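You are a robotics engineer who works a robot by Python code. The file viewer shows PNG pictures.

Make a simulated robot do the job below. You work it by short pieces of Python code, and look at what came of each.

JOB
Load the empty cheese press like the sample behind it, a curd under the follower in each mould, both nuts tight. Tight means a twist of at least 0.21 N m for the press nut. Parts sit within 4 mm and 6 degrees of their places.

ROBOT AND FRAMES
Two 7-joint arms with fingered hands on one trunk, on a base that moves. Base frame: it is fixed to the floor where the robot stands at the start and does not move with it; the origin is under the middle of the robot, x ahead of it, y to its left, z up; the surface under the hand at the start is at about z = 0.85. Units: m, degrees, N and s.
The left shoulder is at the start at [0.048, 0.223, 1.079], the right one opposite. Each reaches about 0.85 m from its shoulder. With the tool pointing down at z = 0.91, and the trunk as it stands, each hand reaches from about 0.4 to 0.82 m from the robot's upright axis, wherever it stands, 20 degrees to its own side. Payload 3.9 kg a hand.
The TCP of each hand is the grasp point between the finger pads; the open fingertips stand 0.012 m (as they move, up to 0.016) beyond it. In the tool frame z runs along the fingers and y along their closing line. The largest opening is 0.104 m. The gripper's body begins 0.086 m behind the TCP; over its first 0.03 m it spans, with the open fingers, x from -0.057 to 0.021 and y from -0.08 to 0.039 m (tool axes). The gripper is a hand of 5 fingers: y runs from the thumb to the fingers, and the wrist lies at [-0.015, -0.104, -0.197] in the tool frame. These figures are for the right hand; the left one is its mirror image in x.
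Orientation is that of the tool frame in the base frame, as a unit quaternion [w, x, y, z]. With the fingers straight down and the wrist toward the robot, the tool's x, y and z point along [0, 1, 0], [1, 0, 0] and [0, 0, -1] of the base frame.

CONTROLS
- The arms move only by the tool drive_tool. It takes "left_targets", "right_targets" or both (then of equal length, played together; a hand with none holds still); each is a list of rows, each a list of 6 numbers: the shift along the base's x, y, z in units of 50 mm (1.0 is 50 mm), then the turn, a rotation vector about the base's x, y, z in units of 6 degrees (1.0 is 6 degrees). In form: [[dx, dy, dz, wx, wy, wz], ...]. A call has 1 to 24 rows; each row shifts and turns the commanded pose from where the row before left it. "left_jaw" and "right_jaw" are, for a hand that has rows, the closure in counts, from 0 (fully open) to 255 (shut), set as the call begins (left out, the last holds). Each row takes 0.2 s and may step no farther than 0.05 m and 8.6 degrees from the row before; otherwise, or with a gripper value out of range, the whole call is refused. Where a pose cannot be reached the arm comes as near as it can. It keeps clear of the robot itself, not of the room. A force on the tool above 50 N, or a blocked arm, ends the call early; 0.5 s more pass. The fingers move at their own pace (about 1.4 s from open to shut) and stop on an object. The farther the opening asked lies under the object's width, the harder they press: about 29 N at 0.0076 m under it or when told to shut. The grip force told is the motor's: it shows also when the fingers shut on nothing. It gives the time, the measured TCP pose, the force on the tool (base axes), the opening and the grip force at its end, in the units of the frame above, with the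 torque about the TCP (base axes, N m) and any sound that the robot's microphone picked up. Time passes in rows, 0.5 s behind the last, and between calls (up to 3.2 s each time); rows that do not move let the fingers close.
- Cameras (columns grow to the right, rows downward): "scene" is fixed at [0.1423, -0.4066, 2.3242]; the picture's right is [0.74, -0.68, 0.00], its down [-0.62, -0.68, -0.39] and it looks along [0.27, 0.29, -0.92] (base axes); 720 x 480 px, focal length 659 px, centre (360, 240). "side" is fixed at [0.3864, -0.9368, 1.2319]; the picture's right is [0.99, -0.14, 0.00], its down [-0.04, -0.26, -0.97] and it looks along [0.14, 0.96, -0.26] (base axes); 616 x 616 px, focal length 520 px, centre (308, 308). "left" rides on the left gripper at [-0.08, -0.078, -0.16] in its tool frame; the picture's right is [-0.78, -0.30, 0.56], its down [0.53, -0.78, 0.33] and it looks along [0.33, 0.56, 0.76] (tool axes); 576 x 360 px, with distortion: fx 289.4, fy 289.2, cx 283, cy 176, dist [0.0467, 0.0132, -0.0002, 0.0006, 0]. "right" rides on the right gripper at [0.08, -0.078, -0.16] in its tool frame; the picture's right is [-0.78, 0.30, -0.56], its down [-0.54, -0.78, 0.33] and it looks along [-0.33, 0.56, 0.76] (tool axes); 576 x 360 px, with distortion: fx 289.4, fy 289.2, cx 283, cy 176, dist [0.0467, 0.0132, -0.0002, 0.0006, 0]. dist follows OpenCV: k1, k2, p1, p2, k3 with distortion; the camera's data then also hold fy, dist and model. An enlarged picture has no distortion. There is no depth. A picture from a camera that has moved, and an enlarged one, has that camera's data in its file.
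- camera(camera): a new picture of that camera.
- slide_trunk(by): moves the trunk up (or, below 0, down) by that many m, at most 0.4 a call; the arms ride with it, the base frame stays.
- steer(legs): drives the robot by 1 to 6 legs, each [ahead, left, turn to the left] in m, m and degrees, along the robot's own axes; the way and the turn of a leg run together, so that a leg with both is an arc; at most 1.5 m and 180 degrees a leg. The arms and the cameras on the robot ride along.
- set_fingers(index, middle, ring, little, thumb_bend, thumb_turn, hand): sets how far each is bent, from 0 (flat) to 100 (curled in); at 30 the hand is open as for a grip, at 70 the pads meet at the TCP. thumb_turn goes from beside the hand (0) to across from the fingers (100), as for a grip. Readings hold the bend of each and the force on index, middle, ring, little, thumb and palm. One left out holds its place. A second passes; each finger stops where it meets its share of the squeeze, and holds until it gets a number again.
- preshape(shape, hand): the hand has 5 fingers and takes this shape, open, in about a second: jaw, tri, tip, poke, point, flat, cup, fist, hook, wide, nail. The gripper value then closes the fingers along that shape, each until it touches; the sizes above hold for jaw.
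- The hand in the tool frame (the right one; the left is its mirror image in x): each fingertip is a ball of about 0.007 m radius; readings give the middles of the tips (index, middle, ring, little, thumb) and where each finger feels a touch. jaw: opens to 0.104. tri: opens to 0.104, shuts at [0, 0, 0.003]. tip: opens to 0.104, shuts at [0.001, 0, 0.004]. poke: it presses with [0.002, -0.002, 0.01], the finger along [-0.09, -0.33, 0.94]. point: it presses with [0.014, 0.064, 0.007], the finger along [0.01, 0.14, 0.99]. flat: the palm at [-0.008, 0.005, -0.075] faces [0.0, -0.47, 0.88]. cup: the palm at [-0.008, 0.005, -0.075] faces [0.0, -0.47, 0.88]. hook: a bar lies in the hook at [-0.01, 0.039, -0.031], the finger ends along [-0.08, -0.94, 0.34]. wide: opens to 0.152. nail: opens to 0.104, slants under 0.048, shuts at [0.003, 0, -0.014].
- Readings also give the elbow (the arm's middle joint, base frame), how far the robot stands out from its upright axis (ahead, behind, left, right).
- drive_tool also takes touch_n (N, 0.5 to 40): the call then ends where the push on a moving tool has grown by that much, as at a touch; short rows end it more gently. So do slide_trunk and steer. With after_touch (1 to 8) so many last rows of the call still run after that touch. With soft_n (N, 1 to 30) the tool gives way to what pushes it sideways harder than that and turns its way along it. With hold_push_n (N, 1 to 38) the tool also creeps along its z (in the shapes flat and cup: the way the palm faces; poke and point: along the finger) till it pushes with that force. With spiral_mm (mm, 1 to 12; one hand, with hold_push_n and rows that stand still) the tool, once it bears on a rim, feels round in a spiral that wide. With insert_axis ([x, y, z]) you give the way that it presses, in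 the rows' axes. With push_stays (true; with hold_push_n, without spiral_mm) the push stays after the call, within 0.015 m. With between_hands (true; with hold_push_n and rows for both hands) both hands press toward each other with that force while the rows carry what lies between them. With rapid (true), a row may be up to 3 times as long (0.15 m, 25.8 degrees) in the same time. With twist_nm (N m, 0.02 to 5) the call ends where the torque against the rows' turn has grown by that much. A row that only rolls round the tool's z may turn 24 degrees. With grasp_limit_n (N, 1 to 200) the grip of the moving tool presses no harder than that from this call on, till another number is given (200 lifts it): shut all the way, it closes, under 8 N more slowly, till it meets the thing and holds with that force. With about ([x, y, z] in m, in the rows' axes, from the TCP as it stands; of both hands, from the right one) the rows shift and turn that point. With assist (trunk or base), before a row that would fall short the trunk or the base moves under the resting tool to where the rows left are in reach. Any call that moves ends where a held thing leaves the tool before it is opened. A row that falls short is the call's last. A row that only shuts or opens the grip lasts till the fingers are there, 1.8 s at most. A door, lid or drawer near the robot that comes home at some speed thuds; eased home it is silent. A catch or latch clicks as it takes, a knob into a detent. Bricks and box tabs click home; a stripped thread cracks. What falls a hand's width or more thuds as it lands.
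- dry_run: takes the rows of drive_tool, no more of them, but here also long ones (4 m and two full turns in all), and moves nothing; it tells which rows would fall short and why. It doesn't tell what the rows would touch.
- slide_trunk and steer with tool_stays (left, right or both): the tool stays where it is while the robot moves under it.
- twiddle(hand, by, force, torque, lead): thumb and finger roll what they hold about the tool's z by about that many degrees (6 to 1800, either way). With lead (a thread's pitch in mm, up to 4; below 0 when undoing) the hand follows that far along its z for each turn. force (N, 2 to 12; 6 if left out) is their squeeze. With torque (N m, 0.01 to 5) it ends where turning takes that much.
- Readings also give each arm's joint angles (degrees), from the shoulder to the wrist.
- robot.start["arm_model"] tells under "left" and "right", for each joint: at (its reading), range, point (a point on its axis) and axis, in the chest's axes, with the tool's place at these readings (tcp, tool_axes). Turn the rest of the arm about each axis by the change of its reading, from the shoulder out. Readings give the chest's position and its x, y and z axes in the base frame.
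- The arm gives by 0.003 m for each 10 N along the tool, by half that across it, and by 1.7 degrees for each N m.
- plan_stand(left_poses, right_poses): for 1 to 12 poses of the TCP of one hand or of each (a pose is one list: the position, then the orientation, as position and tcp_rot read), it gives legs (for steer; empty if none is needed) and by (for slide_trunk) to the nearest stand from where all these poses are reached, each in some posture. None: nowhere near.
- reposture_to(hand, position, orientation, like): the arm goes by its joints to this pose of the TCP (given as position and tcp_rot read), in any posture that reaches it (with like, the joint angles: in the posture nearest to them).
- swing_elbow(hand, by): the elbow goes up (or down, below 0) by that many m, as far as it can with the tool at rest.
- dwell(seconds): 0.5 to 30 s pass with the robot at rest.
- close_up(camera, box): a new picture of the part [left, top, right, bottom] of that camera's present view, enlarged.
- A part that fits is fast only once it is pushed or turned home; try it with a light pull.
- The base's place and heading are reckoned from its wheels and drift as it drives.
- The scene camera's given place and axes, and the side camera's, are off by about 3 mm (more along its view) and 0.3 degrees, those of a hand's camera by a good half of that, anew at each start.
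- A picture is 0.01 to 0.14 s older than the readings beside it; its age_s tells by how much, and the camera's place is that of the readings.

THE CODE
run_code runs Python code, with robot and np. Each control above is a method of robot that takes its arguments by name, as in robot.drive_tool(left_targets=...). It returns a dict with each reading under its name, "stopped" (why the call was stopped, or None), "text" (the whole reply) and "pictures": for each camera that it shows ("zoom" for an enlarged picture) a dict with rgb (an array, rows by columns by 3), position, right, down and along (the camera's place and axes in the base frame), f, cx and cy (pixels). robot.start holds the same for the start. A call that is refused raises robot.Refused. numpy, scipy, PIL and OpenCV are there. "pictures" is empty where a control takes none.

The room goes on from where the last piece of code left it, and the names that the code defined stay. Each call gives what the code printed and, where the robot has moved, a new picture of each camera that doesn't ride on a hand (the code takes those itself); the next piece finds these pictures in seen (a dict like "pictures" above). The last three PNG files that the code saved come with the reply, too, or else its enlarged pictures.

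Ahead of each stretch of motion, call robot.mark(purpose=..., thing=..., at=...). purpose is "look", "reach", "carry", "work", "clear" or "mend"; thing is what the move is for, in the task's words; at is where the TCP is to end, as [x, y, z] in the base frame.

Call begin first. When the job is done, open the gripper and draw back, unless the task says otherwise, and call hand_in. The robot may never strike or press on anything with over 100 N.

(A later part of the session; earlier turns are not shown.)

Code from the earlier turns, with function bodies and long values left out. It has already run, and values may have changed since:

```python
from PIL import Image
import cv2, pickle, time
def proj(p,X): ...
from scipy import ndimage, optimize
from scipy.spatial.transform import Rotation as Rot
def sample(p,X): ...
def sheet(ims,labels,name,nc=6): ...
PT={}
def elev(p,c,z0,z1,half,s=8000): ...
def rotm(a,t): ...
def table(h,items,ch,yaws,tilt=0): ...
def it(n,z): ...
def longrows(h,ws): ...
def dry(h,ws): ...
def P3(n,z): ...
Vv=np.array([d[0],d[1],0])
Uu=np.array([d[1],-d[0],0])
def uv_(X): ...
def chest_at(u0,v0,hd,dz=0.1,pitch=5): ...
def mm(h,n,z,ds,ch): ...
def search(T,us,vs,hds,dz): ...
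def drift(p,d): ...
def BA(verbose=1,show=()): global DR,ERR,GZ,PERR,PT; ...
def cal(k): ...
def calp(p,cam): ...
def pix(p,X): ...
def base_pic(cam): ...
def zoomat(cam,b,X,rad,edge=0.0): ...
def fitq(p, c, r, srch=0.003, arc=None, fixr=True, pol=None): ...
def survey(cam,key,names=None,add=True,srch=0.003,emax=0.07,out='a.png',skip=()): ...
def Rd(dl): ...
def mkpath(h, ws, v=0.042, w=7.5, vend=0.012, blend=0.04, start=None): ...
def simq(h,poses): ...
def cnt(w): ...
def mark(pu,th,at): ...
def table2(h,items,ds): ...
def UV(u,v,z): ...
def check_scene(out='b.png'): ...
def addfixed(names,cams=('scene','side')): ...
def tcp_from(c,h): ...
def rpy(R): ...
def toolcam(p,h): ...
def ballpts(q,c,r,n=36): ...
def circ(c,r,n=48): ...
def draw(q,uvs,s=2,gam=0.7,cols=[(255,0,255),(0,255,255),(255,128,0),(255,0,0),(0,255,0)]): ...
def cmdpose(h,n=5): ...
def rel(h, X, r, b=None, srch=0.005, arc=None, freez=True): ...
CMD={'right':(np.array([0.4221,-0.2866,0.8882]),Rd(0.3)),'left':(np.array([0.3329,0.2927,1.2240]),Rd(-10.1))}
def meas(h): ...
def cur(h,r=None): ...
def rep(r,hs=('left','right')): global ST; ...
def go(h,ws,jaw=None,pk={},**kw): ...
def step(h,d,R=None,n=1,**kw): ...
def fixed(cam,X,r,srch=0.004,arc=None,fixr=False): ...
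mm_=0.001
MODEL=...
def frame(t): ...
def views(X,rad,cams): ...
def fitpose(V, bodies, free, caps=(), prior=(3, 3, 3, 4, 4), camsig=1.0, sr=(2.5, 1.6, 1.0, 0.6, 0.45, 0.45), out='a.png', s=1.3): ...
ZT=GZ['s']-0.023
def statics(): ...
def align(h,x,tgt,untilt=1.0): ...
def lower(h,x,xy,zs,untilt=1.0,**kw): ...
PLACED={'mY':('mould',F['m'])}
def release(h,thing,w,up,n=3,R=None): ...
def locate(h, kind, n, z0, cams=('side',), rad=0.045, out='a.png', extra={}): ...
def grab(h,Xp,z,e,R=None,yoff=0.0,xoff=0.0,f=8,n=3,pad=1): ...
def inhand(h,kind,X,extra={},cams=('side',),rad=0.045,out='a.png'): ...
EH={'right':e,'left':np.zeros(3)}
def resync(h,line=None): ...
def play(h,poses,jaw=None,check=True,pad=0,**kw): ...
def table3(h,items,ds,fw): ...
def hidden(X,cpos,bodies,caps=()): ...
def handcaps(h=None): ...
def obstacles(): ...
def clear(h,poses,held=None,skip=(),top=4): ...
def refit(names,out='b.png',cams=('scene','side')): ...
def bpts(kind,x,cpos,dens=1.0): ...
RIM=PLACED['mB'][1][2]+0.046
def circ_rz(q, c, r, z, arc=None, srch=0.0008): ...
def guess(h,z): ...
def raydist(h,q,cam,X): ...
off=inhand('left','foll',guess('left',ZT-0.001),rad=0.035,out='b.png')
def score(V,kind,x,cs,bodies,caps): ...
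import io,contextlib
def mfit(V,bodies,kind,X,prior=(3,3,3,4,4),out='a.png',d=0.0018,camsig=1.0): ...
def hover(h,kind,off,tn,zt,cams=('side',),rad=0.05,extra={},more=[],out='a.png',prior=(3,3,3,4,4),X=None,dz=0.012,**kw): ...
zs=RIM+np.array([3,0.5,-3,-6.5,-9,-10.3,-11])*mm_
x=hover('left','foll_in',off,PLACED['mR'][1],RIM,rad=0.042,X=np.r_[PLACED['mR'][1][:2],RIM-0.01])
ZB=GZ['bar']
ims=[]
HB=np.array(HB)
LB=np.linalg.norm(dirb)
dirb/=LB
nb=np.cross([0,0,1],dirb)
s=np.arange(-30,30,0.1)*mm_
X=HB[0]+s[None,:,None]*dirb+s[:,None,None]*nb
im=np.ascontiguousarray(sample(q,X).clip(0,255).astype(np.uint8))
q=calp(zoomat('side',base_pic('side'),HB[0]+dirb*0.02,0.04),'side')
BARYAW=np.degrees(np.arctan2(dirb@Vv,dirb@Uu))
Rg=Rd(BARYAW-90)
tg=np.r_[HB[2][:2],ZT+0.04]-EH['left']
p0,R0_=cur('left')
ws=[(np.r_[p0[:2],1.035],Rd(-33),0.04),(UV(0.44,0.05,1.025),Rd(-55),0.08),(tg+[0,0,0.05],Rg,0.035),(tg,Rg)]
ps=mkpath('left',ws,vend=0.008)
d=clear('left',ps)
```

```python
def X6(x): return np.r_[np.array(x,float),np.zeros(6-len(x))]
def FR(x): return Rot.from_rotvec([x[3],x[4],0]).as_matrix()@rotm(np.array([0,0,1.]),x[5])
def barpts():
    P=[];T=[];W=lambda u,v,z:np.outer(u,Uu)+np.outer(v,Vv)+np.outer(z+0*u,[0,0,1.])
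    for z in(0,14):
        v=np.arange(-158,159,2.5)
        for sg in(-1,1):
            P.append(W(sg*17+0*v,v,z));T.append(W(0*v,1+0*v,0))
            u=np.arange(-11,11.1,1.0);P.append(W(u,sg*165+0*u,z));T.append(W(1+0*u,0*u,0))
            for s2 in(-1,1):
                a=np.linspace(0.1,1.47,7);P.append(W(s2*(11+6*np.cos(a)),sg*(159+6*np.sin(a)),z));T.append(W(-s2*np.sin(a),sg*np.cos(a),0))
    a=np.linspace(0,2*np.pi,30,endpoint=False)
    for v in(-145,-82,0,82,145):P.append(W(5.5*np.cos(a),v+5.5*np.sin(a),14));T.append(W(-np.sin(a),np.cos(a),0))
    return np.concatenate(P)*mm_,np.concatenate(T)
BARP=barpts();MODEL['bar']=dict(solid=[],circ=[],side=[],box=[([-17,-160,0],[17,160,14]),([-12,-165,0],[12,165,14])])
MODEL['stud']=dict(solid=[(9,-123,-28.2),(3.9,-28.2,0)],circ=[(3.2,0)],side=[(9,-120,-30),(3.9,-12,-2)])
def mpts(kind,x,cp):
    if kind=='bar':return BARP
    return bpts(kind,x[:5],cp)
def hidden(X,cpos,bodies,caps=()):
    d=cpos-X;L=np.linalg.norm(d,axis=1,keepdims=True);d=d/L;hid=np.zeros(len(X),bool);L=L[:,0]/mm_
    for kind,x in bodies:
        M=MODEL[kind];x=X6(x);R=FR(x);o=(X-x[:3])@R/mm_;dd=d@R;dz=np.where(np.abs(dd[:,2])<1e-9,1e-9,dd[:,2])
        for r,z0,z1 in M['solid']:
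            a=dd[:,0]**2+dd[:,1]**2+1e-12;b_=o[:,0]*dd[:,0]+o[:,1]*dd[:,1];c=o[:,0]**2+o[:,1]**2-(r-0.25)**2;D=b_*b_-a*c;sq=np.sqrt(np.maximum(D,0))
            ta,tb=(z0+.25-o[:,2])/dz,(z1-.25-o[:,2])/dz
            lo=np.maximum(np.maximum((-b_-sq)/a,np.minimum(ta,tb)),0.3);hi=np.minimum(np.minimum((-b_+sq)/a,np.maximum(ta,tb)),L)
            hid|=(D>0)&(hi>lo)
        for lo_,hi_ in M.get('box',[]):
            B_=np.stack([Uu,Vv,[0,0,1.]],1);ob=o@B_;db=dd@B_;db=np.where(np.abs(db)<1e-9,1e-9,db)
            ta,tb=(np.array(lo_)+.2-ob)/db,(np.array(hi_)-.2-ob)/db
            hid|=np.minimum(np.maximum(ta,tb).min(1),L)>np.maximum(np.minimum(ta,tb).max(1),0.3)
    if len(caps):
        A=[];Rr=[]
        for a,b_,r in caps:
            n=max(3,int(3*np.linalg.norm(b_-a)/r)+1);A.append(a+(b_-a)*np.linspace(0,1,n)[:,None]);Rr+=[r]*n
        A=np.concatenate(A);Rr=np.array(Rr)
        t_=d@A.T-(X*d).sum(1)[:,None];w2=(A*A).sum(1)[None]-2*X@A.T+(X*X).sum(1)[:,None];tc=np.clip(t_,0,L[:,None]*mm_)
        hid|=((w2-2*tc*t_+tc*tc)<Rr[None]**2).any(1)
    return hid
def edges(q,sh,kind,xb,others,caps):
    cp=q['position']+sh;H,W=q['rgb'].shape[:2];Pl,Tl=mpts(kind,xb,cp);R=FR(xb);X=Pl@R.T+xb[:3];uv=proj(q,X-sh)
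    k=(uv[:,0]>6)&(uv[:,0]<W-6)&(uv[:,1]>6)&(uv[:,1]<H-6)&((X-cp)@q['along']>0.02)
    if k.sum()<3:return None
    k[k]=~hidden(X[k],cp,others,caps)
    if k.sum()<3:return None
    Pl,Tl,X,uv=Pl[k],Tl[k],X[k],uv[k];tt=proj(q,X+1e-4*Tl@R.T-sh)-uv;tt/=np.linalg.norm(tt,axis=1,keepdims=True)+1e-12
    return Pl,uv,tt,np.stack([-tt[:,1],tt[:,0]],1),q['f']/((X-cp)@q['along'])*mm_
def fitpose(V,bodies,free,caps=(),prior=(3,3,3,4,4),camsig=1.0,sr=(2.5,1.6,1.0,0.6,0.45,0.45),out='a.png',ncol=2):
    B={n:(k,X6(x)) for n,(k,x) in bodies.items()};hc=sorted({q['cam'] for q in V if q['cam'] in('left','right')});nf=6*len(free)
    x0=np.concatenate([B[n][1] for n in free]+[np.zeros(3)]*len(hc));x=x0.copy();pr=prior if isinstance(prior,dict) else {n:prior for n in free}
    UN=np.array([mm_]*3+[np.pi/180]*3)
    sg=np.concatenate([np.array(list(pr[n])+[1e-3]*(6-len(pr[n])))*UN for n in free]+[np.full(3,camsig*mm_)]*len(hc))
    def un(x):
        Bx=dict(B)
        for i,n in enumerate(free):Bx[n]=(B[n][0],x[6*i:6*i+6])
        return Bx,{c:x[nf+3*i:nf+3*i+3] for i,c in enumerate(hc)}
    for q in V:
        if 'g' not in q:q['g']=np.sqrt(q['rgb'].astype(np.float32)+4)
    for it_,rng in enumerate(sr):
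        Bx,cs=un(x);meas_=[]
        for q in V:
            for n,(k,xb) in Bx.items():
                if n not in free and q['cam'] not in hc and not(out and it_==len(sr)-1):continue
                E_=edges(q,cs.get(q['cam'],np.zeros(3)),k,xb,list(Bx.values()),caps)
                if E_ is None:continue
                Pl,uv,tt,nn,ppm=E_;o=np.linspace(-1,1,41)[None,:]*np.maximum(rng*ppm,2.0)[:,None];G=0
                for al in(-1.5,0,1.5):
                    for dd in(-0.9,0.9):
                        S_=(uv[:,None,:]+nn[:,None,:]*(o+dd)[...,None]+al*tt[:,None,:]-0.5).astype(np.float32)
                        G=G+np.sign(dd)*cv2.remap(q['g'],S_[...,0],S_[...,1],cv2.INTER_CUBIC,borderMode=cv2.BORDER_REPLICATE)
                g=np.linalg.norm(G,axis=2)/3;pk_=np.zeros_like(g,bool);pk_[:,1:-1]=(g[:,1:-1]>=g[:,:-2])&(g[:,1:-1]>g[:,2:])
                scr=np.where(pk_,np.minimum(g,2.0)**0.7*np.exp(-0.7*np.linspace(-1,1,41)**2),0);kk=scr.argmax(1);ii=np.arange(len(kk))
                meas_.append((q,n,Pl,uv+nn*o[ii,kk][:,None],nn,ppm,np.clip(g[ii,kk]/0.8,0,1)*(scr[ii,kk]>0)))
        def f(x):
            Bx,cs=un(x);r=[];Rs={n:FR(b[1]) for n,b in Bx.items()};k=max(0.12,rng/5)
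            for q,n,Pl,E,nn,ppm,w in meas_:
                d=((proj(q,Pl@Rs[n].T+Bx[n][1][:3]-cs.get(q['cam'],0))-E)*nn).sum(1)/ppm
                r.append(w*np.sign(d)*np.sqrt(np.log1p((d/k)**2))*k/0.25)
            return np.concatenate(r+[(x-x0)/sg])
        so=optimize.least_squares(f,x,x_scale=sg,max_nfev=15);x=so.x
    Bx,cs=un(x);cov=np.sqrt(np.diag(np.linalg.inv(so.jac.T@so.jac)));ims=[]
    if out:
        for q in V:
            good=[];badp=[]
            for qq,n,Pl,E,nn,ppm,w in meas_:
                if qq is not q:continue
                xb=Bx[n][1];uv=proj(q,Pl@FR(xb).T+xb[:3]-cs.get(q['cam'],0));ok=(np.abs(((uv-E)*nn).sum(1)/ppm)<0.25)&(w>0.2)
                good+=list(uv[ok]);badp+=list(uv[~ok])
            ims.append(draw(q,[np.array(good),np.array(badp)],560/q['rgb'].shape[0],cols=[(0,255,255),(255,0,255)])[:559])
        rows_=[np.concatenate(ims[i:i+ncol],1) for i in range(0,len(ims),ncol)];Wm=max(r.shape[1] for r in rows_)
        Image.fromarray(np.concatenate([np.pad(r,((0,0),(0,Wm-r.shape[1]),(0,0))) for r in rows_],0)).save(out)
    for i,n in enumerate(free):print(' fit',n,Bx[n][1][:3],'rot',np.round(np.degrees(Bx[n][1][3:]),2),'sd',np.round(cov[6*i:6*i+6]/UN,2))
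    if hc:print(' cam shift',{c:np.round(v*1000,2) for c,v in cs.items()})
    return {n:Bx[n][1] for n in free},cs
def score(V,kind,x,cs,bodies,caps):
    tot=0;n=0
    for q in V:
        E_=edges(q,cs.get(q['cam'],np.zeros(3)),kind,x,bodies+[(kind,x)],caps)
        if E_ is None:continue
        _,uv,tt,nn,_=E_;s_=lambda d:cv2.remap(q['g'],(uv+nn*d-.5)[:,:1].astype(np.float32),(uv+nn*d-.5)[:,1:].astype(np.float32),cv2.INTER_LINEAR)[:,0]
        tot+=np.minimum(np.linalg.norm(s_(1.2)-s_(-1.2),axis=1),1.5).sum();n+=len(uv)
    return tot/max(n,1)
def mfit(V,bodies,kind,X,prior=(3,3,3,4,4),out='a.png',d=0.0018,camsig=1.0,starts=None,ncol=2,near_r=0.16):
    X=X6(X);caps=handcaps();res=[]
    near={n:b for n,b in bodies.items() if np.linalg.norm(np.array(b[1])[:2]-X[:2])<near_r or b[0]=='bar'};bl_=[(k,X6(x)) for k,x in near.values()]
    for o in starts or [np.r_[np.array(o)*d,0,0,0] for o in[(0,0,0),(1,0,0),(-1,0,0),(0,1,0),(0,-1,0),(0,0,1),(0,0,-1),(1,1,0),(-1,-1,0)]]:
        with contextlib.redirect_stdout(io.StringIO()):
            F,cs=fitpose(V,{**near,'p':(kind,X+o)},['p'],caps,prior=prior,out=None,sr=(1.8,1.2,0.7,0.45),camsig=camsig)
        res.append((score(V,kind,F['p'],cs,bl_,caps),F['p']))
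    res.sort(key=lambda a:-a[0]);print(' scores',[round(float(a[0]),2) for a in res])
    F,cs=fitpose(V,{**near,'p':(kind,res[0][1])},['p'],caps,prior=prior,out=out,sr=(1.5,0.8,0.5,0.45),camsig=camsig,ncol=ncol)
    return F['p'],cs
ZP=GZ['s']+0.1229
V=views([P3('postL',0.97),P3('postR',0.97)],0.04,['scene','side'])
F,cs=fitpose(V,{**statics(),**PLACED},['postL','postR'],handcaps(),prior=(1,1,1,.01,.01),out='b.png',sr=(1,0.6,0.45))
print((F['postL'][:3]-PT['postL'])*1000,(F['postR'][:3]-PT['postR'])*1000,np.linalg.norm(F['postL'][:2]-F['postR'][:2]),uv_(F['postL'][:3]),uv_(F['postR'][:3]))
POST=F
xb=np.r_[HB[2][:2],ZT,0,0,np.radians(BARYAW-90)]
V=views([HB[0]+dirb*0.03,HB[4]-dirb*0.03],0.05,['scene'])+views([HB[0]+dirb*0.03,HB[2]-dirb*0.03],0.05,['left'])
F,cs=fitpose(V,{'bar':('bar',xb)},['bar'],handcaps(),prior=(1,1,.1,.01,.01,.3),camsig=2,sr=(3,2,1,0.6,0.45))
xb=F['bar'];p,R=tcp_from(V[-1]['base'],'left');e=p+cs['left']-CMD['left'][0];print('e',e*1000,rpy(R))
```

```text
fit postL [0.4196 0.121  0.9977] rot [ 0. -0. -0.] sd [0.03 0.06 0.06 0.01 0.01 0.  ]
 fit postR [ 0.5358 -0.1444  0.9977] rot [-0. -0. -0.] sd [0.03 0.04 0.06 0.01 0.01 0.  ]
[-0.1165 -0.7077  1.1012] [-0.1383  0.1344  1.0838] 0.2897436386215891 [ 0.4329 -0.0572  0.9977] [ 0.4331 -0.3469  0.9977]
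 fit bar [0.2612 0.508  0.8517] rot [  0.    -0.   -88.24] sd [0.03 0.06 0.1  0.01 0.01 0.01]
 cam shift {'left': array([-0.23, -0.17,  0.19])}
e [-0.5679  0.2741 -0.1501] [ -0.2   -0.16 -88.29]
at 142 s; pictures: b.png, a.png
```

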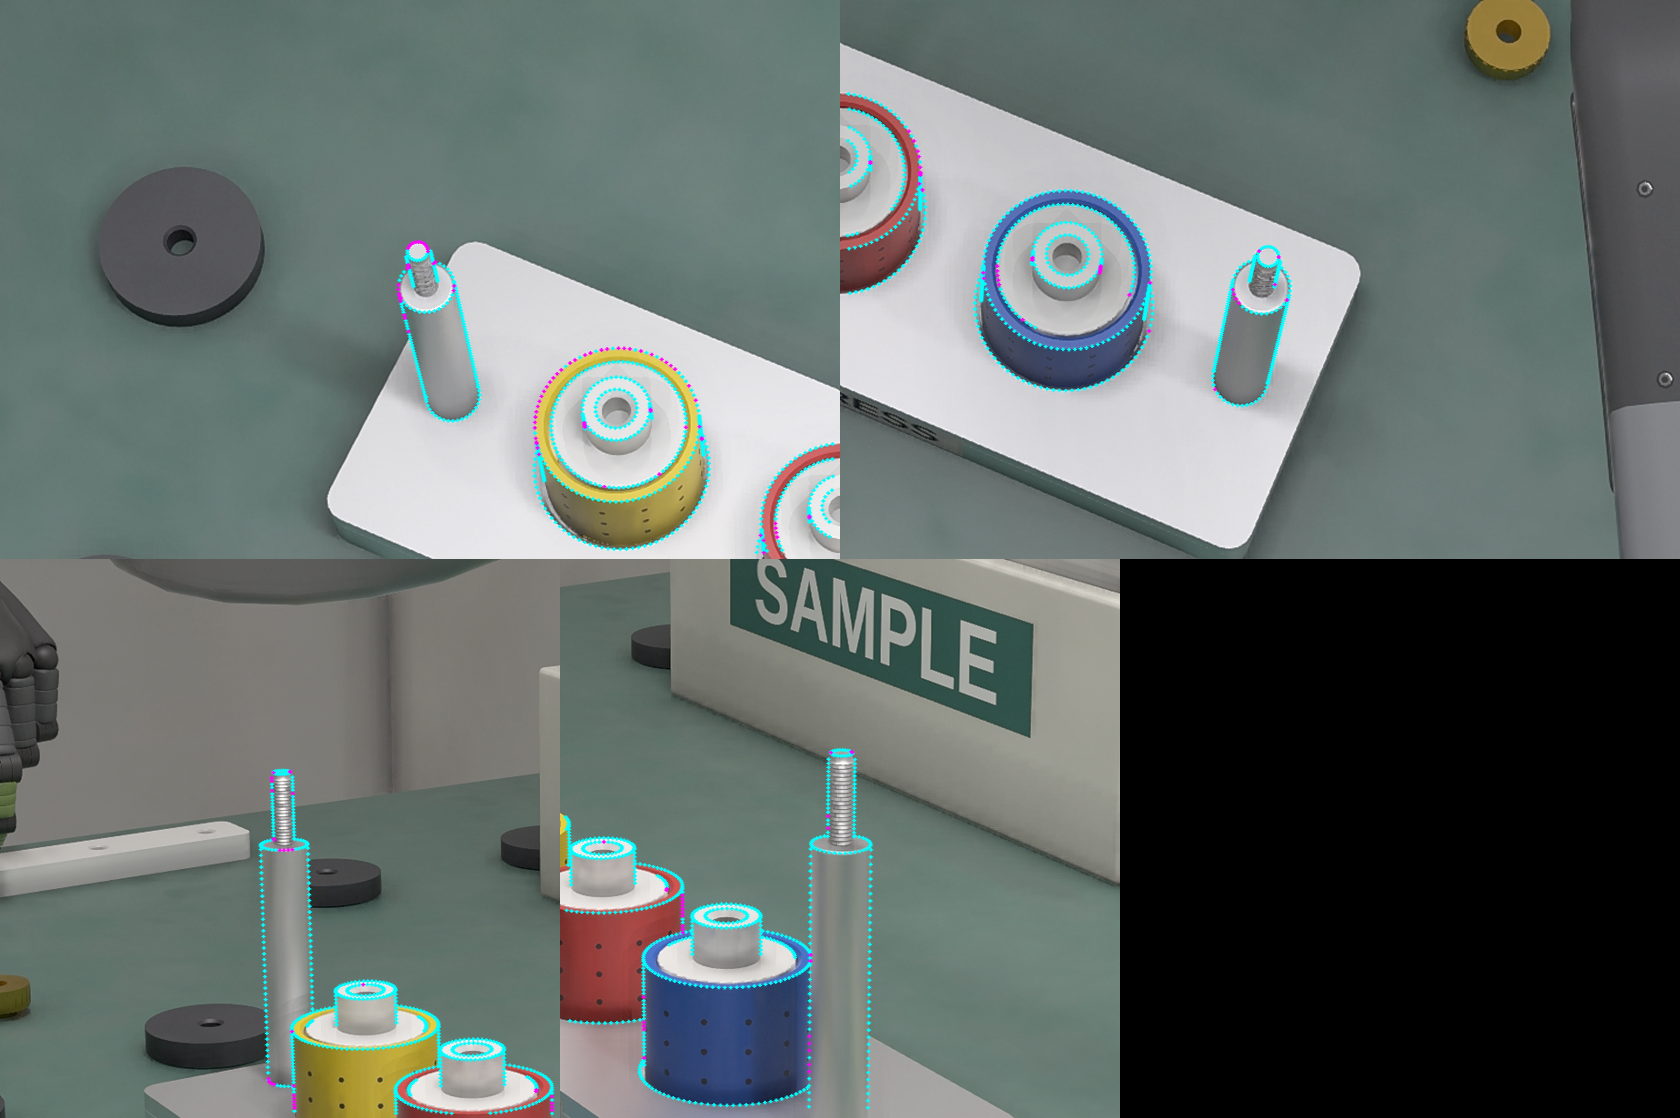

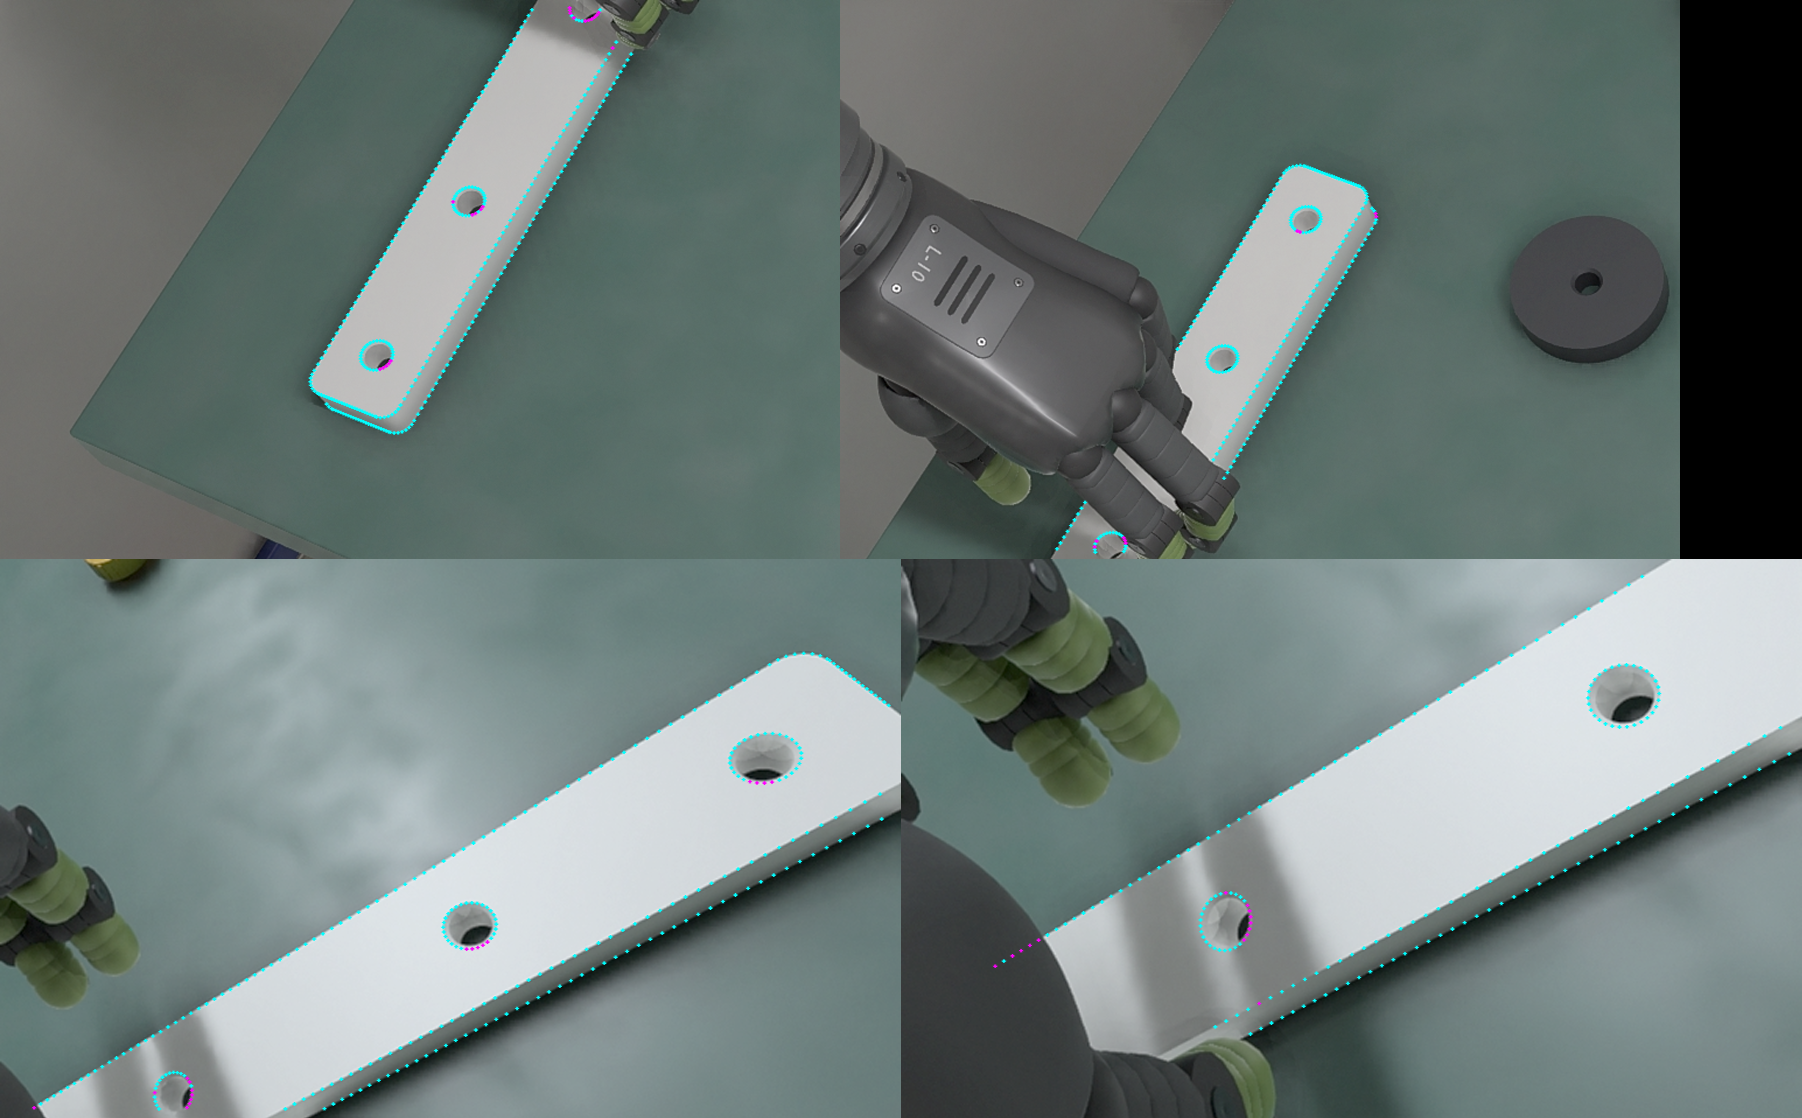

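```python
PT['postL']=POST['postL'][:3].copy();PT['postR']=POST['postR'][:3].copy()
e=np.array([-0.0008,0.0002,0.0001]);EH['left']=e
r=grab('left',xb[:3],ZT+0.0138,e,yoff=0.0,f=200,pad=2)
def barfit(X,Vs,prior=(3,3,2,1.5,2,2),out='a.png',ncol=2,statics_=True):
    st=[np.r_[a*Uu,0,0,np.radians(y)] for a,y in[(0,0),(0,.8),(0,-.8),(0,1.6),(0,-1.6),(.002,0),(-.002,0)]]+[np.r_[0,0,0,np.radians(t_)*Uu[:2],0] for t_ in(-.8,.8)]
    return mfit(Vs,{**statics(),**PLACED} if statics_ else {},'bar',X,prior,out,starts=st,ncol=ncol,near_r=0.3)
V=views([HB[0]+dirb*0.03,HB[4]-dirb*0.03],0.05,['scene'])+views([HB[0]+dirb*0.03,HB[2]-dirb*0.01],0.05,['left'])
x,cs=barfit(xb,V,prior=(3,3,.3,.1,.1,2),statics_=False)
p,R=tcp_from(V[-1]['base'],'left');p=p+cs['left'];offb=R.T@(x[:3]-p);print('in tool',offb*1000,'yaw rel',np.degrees(x[5])-rpy(R)[2],'e',(p-CMD['left'][0])*1000)
```

```text
3 rows t 142.6 stopped: None
 left p [0.2618 0.508  0.8659] -cmd [-0.2  0.2  0.4] rpy [ -0.16  -0.2  -88.32] F [-0.9, 0.6, -0.1] T [0.01, 0.0, 0.02] w 0.0492 g 0.1 [0.0, 0.1, 0.0, 0.0, 0.0, 0.0] 
   q [44.3, 79.1, -57.2, 67.1, 125.8, -78.9, -101.4] tips [[-0.0093, 0.0328, 0.0046], [0.0079, 0.0336, 0.0042], [-0.0005, -0.0339, 0.0027]]
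2 rows t 144.6 stopped: None
 left p [0.2629 0.5069 0.865 ] -cmd [ 0.9 -0.9 -0.5] rpy [ -0.16  -0.2  -88.32] F [-0.1, 0.5, -0.7] T [0.01, 0.01, 0.0] w 0.0257 g 28.9 [13.5, 13.5, 0.1, 0.0, 27.1, 0.1] 
   q [44.3, 79.0, -57.2, 67.0, 125.7, -78.9, -101.4] tips [[-0.0088, 0.0214, 0.0026], [0.0087, 0.021, 0.0037], [-0.0008, -0.0226, 0.0023]]
 scores [1.42, 1.42, 1.42, 1.42, 1.42, 1.42, 1.42, 1.31, 0.63]
 fit p [0.262  0.508  0.8511] rot [  0.22   0.13 -87.76] sd [0.03 0.13 0.21 0.06 0.04 0.01]
 cam shift {'left': array([-0.15, -1.14, -1.04])}
in tool [ 0.7523 -0.8663 13.0658] yaw rel 0.5281066594478148 e [-0.287  -0.8862 -1.3269]
at 145 s; pictures: scene, side, a.png
```

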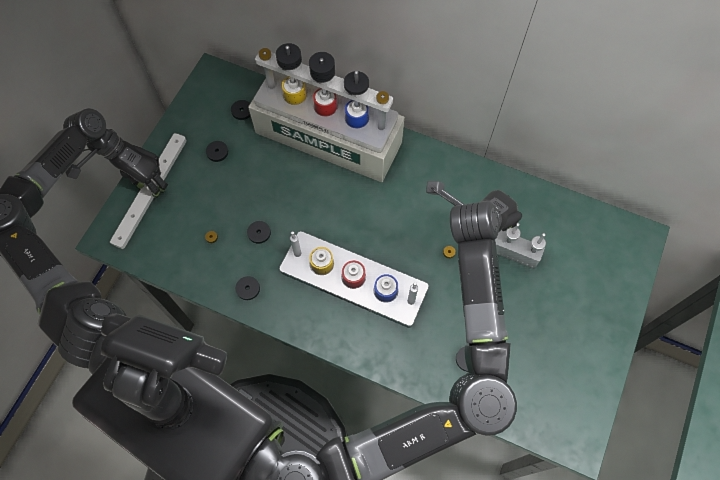

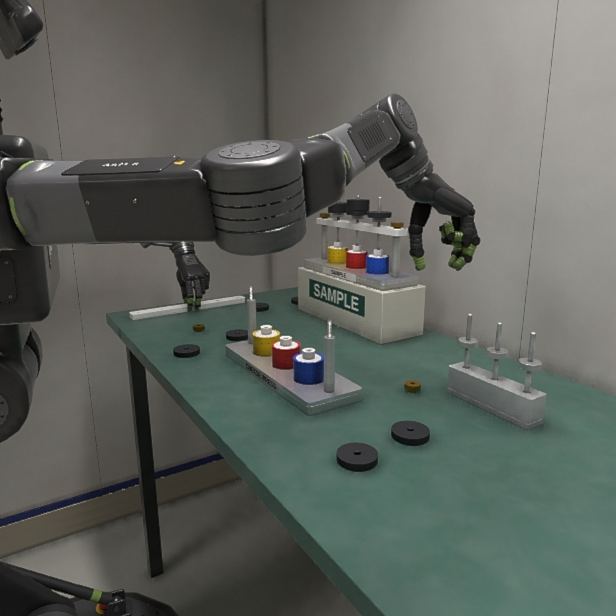

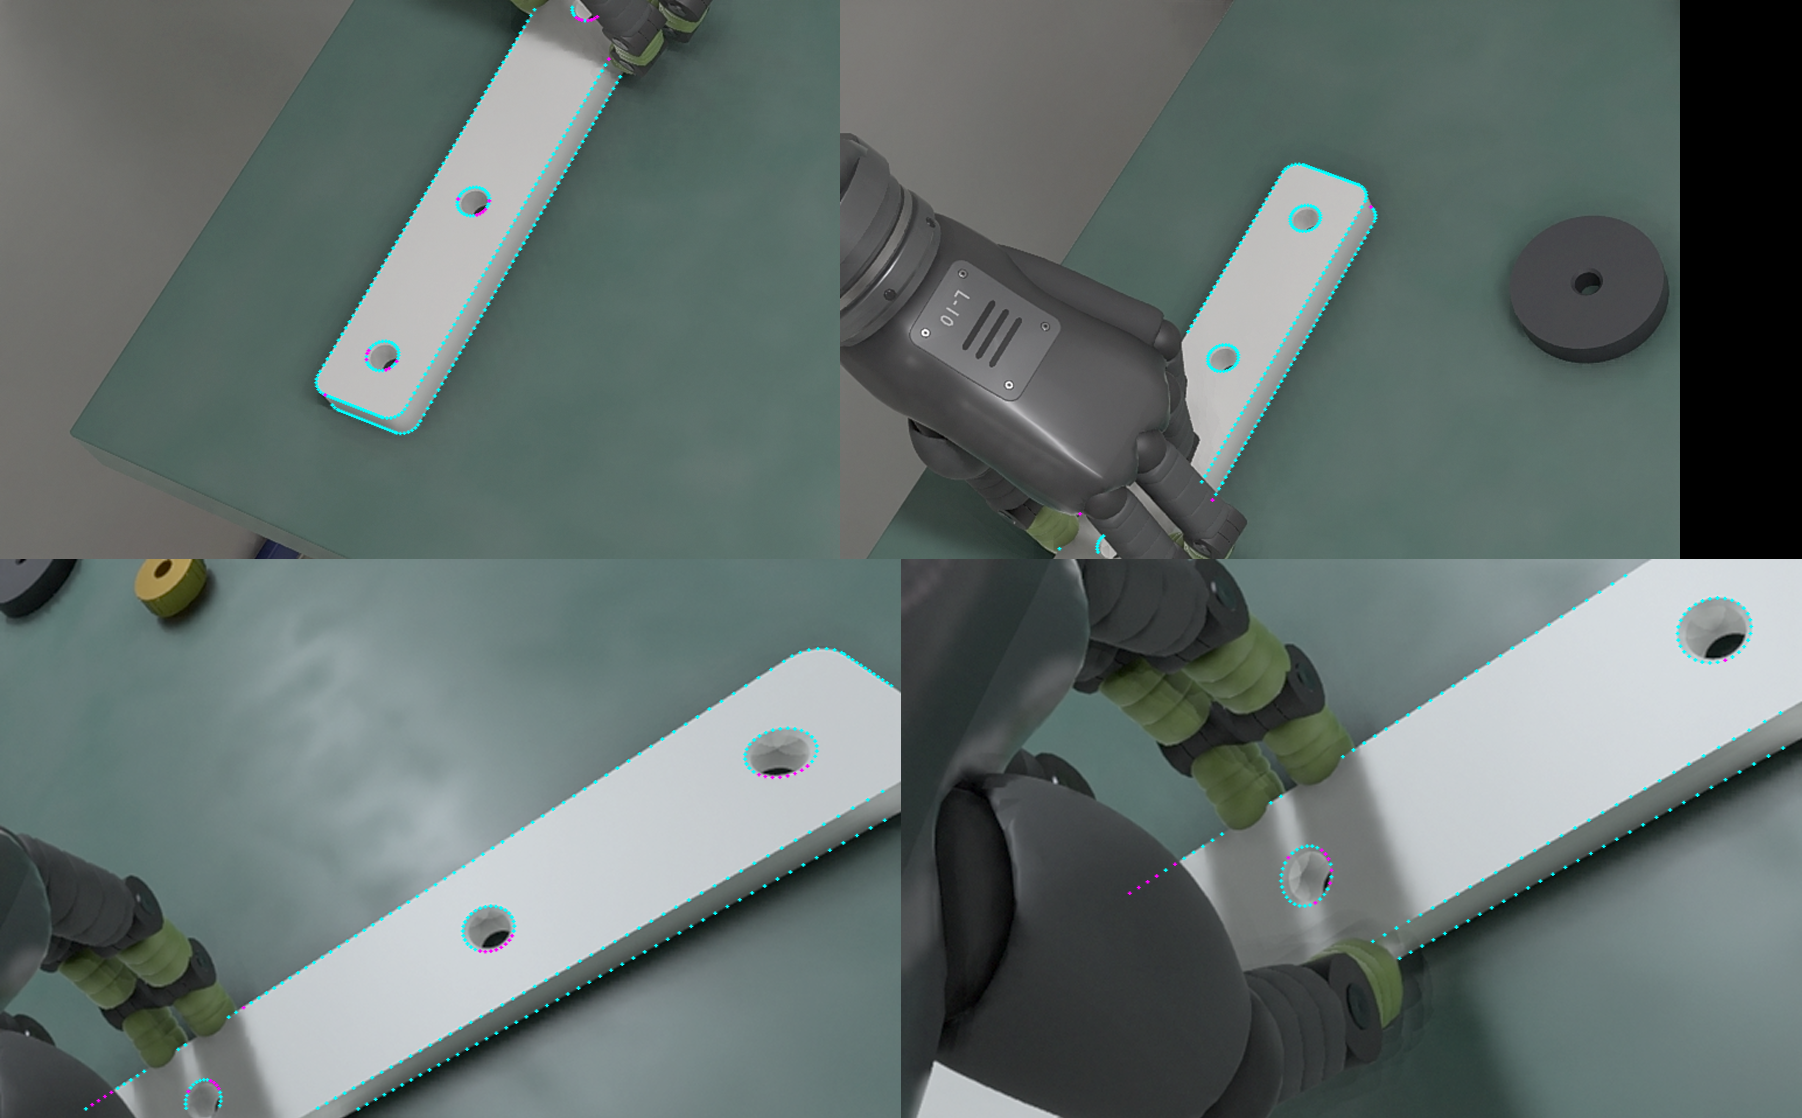

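```python
BC=(PT['postL']+PT['postR'])/2;dP=PT['postL']-PT['postR'];PYAW=np.degrees(np.arctan2(-dP@Uu,dP@Vv));print(PYAW)
Rg=Rd(PYAW-0.5);tgt=np.r_[BC[:2],ZP+0.010]-Rg@offb-np.array([-0.0012,-0.0003,0.0]);p0,R0_=cur('left')
ws=[(p0+[0,0,0.10],R0_,0.05),(UV(0.44,0.24,1.045),Rd(-62),0.06),(UV(0.435,-0.10,1.05),Rd(-8),0.05),(np.r_[tgt[:2],1.045],Rg,0.015),(tgt,Rg)]
ps=mkpath('left',ws,vend=0.007,v=0.04,w=6.5)
d=clear('left',ps[2:],held=([-0.15,0,0.013],[0.15,0,0.013],0.02),top=5);print(len(ps))
assert d>0.007
mark('carry','crossbar',tgt-[0,0,0.038]);r=play('left',ps)
def barviews(z):
    L_,R_=P3('postL',z),P3('postR',z)
    return views([L_-0.02*Vv,R_+0.02*Vv],0.04,['scene'])+views([L_,R_],0.04,['side'])+views([R_+0.02*Vv,(L_+R_)/2-0.02*Vv],0.045,['left'])
p,R=cur('left');V=barviews(ZP+0.005)
x,cs=barfit(np.r_[p+R@offb+[-0.0012,0,0],0,0,np.radians(PYAW)],V,ncol=3)
def barrep(x):
    for n,s in[('postL',1),('postR',-1)]:
        d=x[:3]+FR(x)@(s*0.14485*Vv)-PT[n];print(' ',n,'hole foot - stud top (u,v,z mm)',np.round(uv_(d)*1000,2))
    print('  tilt about u,v',np.round(np.degrees([x[3:5]@Uu[:2],x[3:5]@Vv[:2]]),2))
barrep(x)
```

```text
0.041937453138636546
 clearance [('postLs', 10, 'held', 18), ('postRs', 10, 'held', 18), ('postL', 38, 'held', 18), ('postR', 38, 'held', 18), ('wL3', 68, 'held', 0)] margins ((2, 6), np.float64(0.0002))
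21
21 rows t 149.9 stopped: None
 left p [ 0.4808 -0.011   1.0184] -cmd [ 0.8  0.7 -2.3] rpy [-0.03 -0.16 -0.2 ] F [-0.3, 0.5, -2.3] T [0.01, 0.0, -0.03] w 0.0254 g 29.2 [13.1, 13.4, 0.0, 0.0, 26.5, 0.0] 
   q [94.4, 12.2, -88.6, 105.1, 56.6, -98.7, 99.7] tips [[-0.0088, 0.0214, 0.0026], [0.0087, 0.021, 0.0037], [-0.0008, -0.0226, 0.0023]]
 scores [1.33, 1.33, 1.33, 1.33, 1.33, 1.33, 1.01, 0.99, 0.84]
 fit p [ 0.478  -0.0111  1.0056] rot [ 0.15  0.09 -0.14] sd [0.03 0.03 0.02 0.02 0.05 0.02]
 cam shift {'left': array([-1.52, -0.34, -0.33])}
  postL hole foot - stud top (u,v,z mm) [0.99 0.37 8.37]
  postR hole foot - stud top (u,v,z mm) [0.06 0.42 7.48]
  tilt about u,v [0.18 0.02]
at 150 s; pictures: scene, side
```

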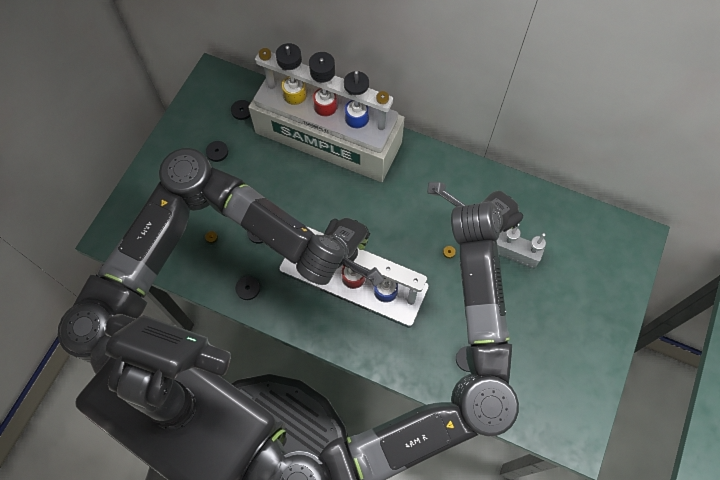

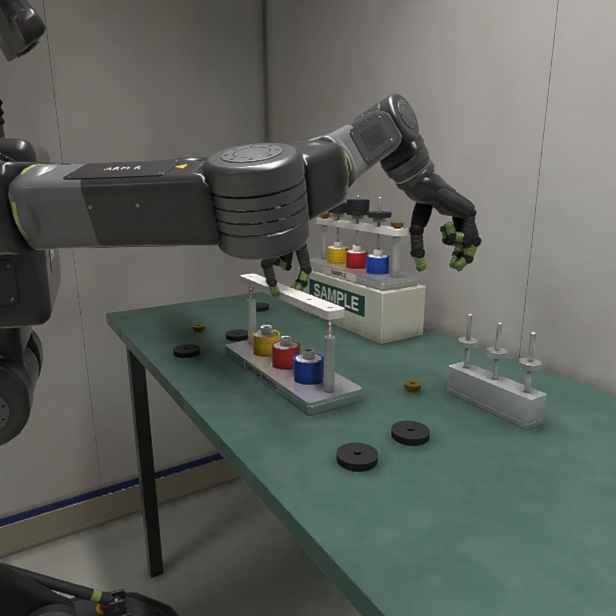

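```python
im=Image.open('a.png');print(im.size);im.resize((1900,int(im.size[1]*1900/im.size[0])),Image.LANCZOS).save('b.png')
```

```text
(2362, 1118)
at 150 s; pictures: b.png
```

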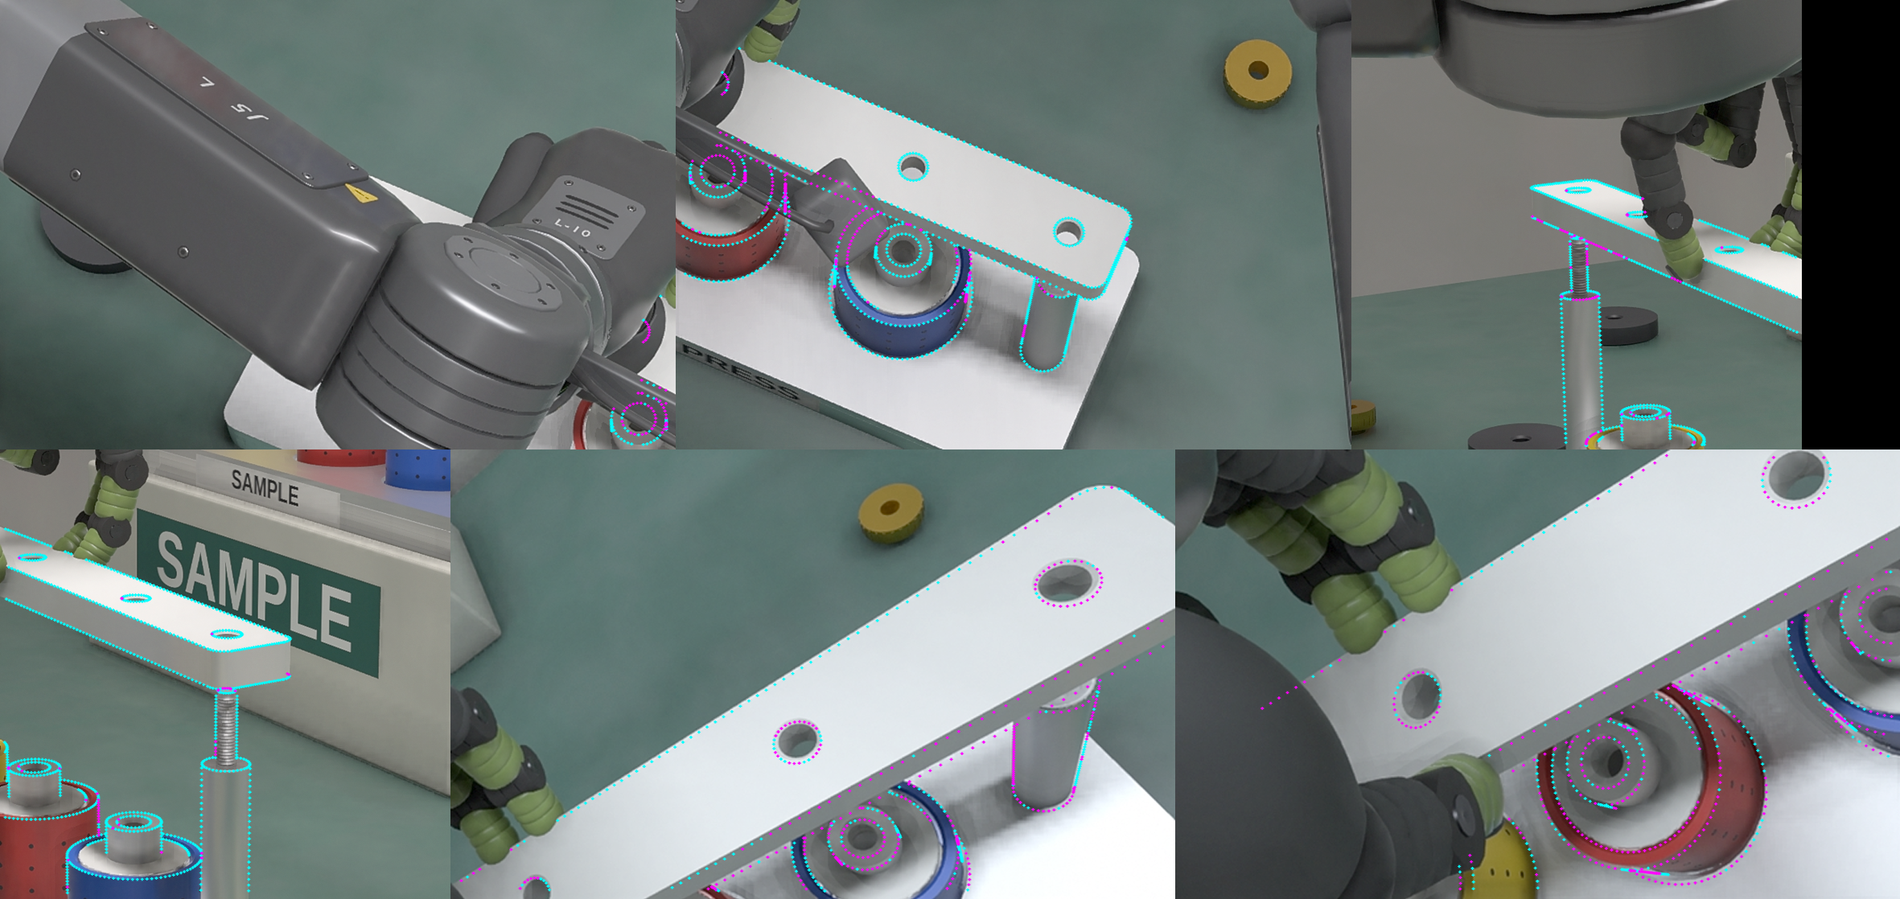

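```python
def precal(V,h,bodies,occl=()):
    Vh=[q for q in V if q['cam']==h];caps=handcaps();bl_=[(k,X6(x)) for k,x in bodies.values()];E=[]
    for q in Vh:
        if 'g' not in q:q['g']=np.sqrt(q['rgb'].astype(np.float32)+4)
        gx=ndimage.gaussian_filter(q['g'],(1.2,1.2,0),order=(0,1,0));gy=ndimage.gaussian_filter(q['g'],(1.2,1.2,0),order=(1,0,0))
        for k,x in bl_:
            E_=edges(q,np.zeros(3),k,x,bl_+list(occl),caps)
            if E_ is not None:E.append((q,gx,gy,E_[0]@FR(x).T+x[:3],E_[3]))
    if not E:return np.zeros(3)
    def sc(sh):
        t_=0
        for q,gx,gy,X,nn in E:
            uv=np.round(proj(q,X-sh)-.5).astype(int);H,W=gx.shape[:2];j=np.clip(uv[:,0],0,W-1);i=np.clip(uv[:,1],0,H-1)
            t_+=np.minimum(np.linalg.norm(gx[i,j]*nn[:,:1]+gy[i,j]*nn[:,1:],axis=1),0.45).sum()
        return t_*(1-0.003*(sh@sh)/mm_**2)
    g=np.arange(-3.6,3.61,0.6)*mm_;best=max(((sc(np.array([a,b_,c])),a,b_,c) for a in g for b_ in g for c in g))
    sh=np.array(best[1:])
    for q in Vh:q['position']=q['position']+sh;q['sh0']=q.get('sh0',0)+sh
    print(' precal',h,np.round(sh*1000,1));return sh
x1,_=barfit(x,[q for q in V if q['cam']!='left'],out=None);barrep(x1)
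sh=precal(V,'left',{**statics(),**PLACED,'bar':('bar',x1)})
x,cs=barfit(x1,V[1:],ncol=2);barrep(x)
p,R=tcp_from(V[-1]['base'],'left');p=p+cs['left']+sh;print('in tool',R.T@(x[:3]-p)*1000,'e',(p-CMD['left'][0])*1000)
```

```text
scores [1.31, 1.31, 1.31, 1.31, 1.31, 1.31, 1.31, 1.31, 1.31]
 fit p [ 0.4781 -0.0111  1.0056] rot [ 0.16  0.09 -0.15] sd [0.03 0.04 0.02 0.02 0.05 0.02]
  postL hole foot - stud top (u,v,z mm) [1.02 0.37 8.36]
  postR hole foot - stud top (u,v,z mm) [0.07 0.42 7.48]
  tilt about u,v [0.18 0.02]
 precal left [-2.4 -0.6  0. ]
 scores [1.34, 1.34, 1.34, 1.34, 1.34, 1.34, 1.34, 1.34, 1.34]
 fit p [ 0.478  -0.0112  1.0056] rot [ 0.17  0.08 -0.09] sd [0.03 0.03 0.02 0.02 0.05 0.02]
 cam shift {'left': array([-0.14, -0.01,  0.1 ])}
  postL hole foot - stud top (u,v,z mm) [0.75 0.32 8.44]
  postR hole foot - stud top (u,v,z mm) [0.08 0.36 7.5 ]
  tilt about u,v [0.19 0.01]
in tool [ 1.0872 -0.5651 13.6681] e [-1.132  -0.2177 -1.4263]
at 150 s; pictures: a.png
```

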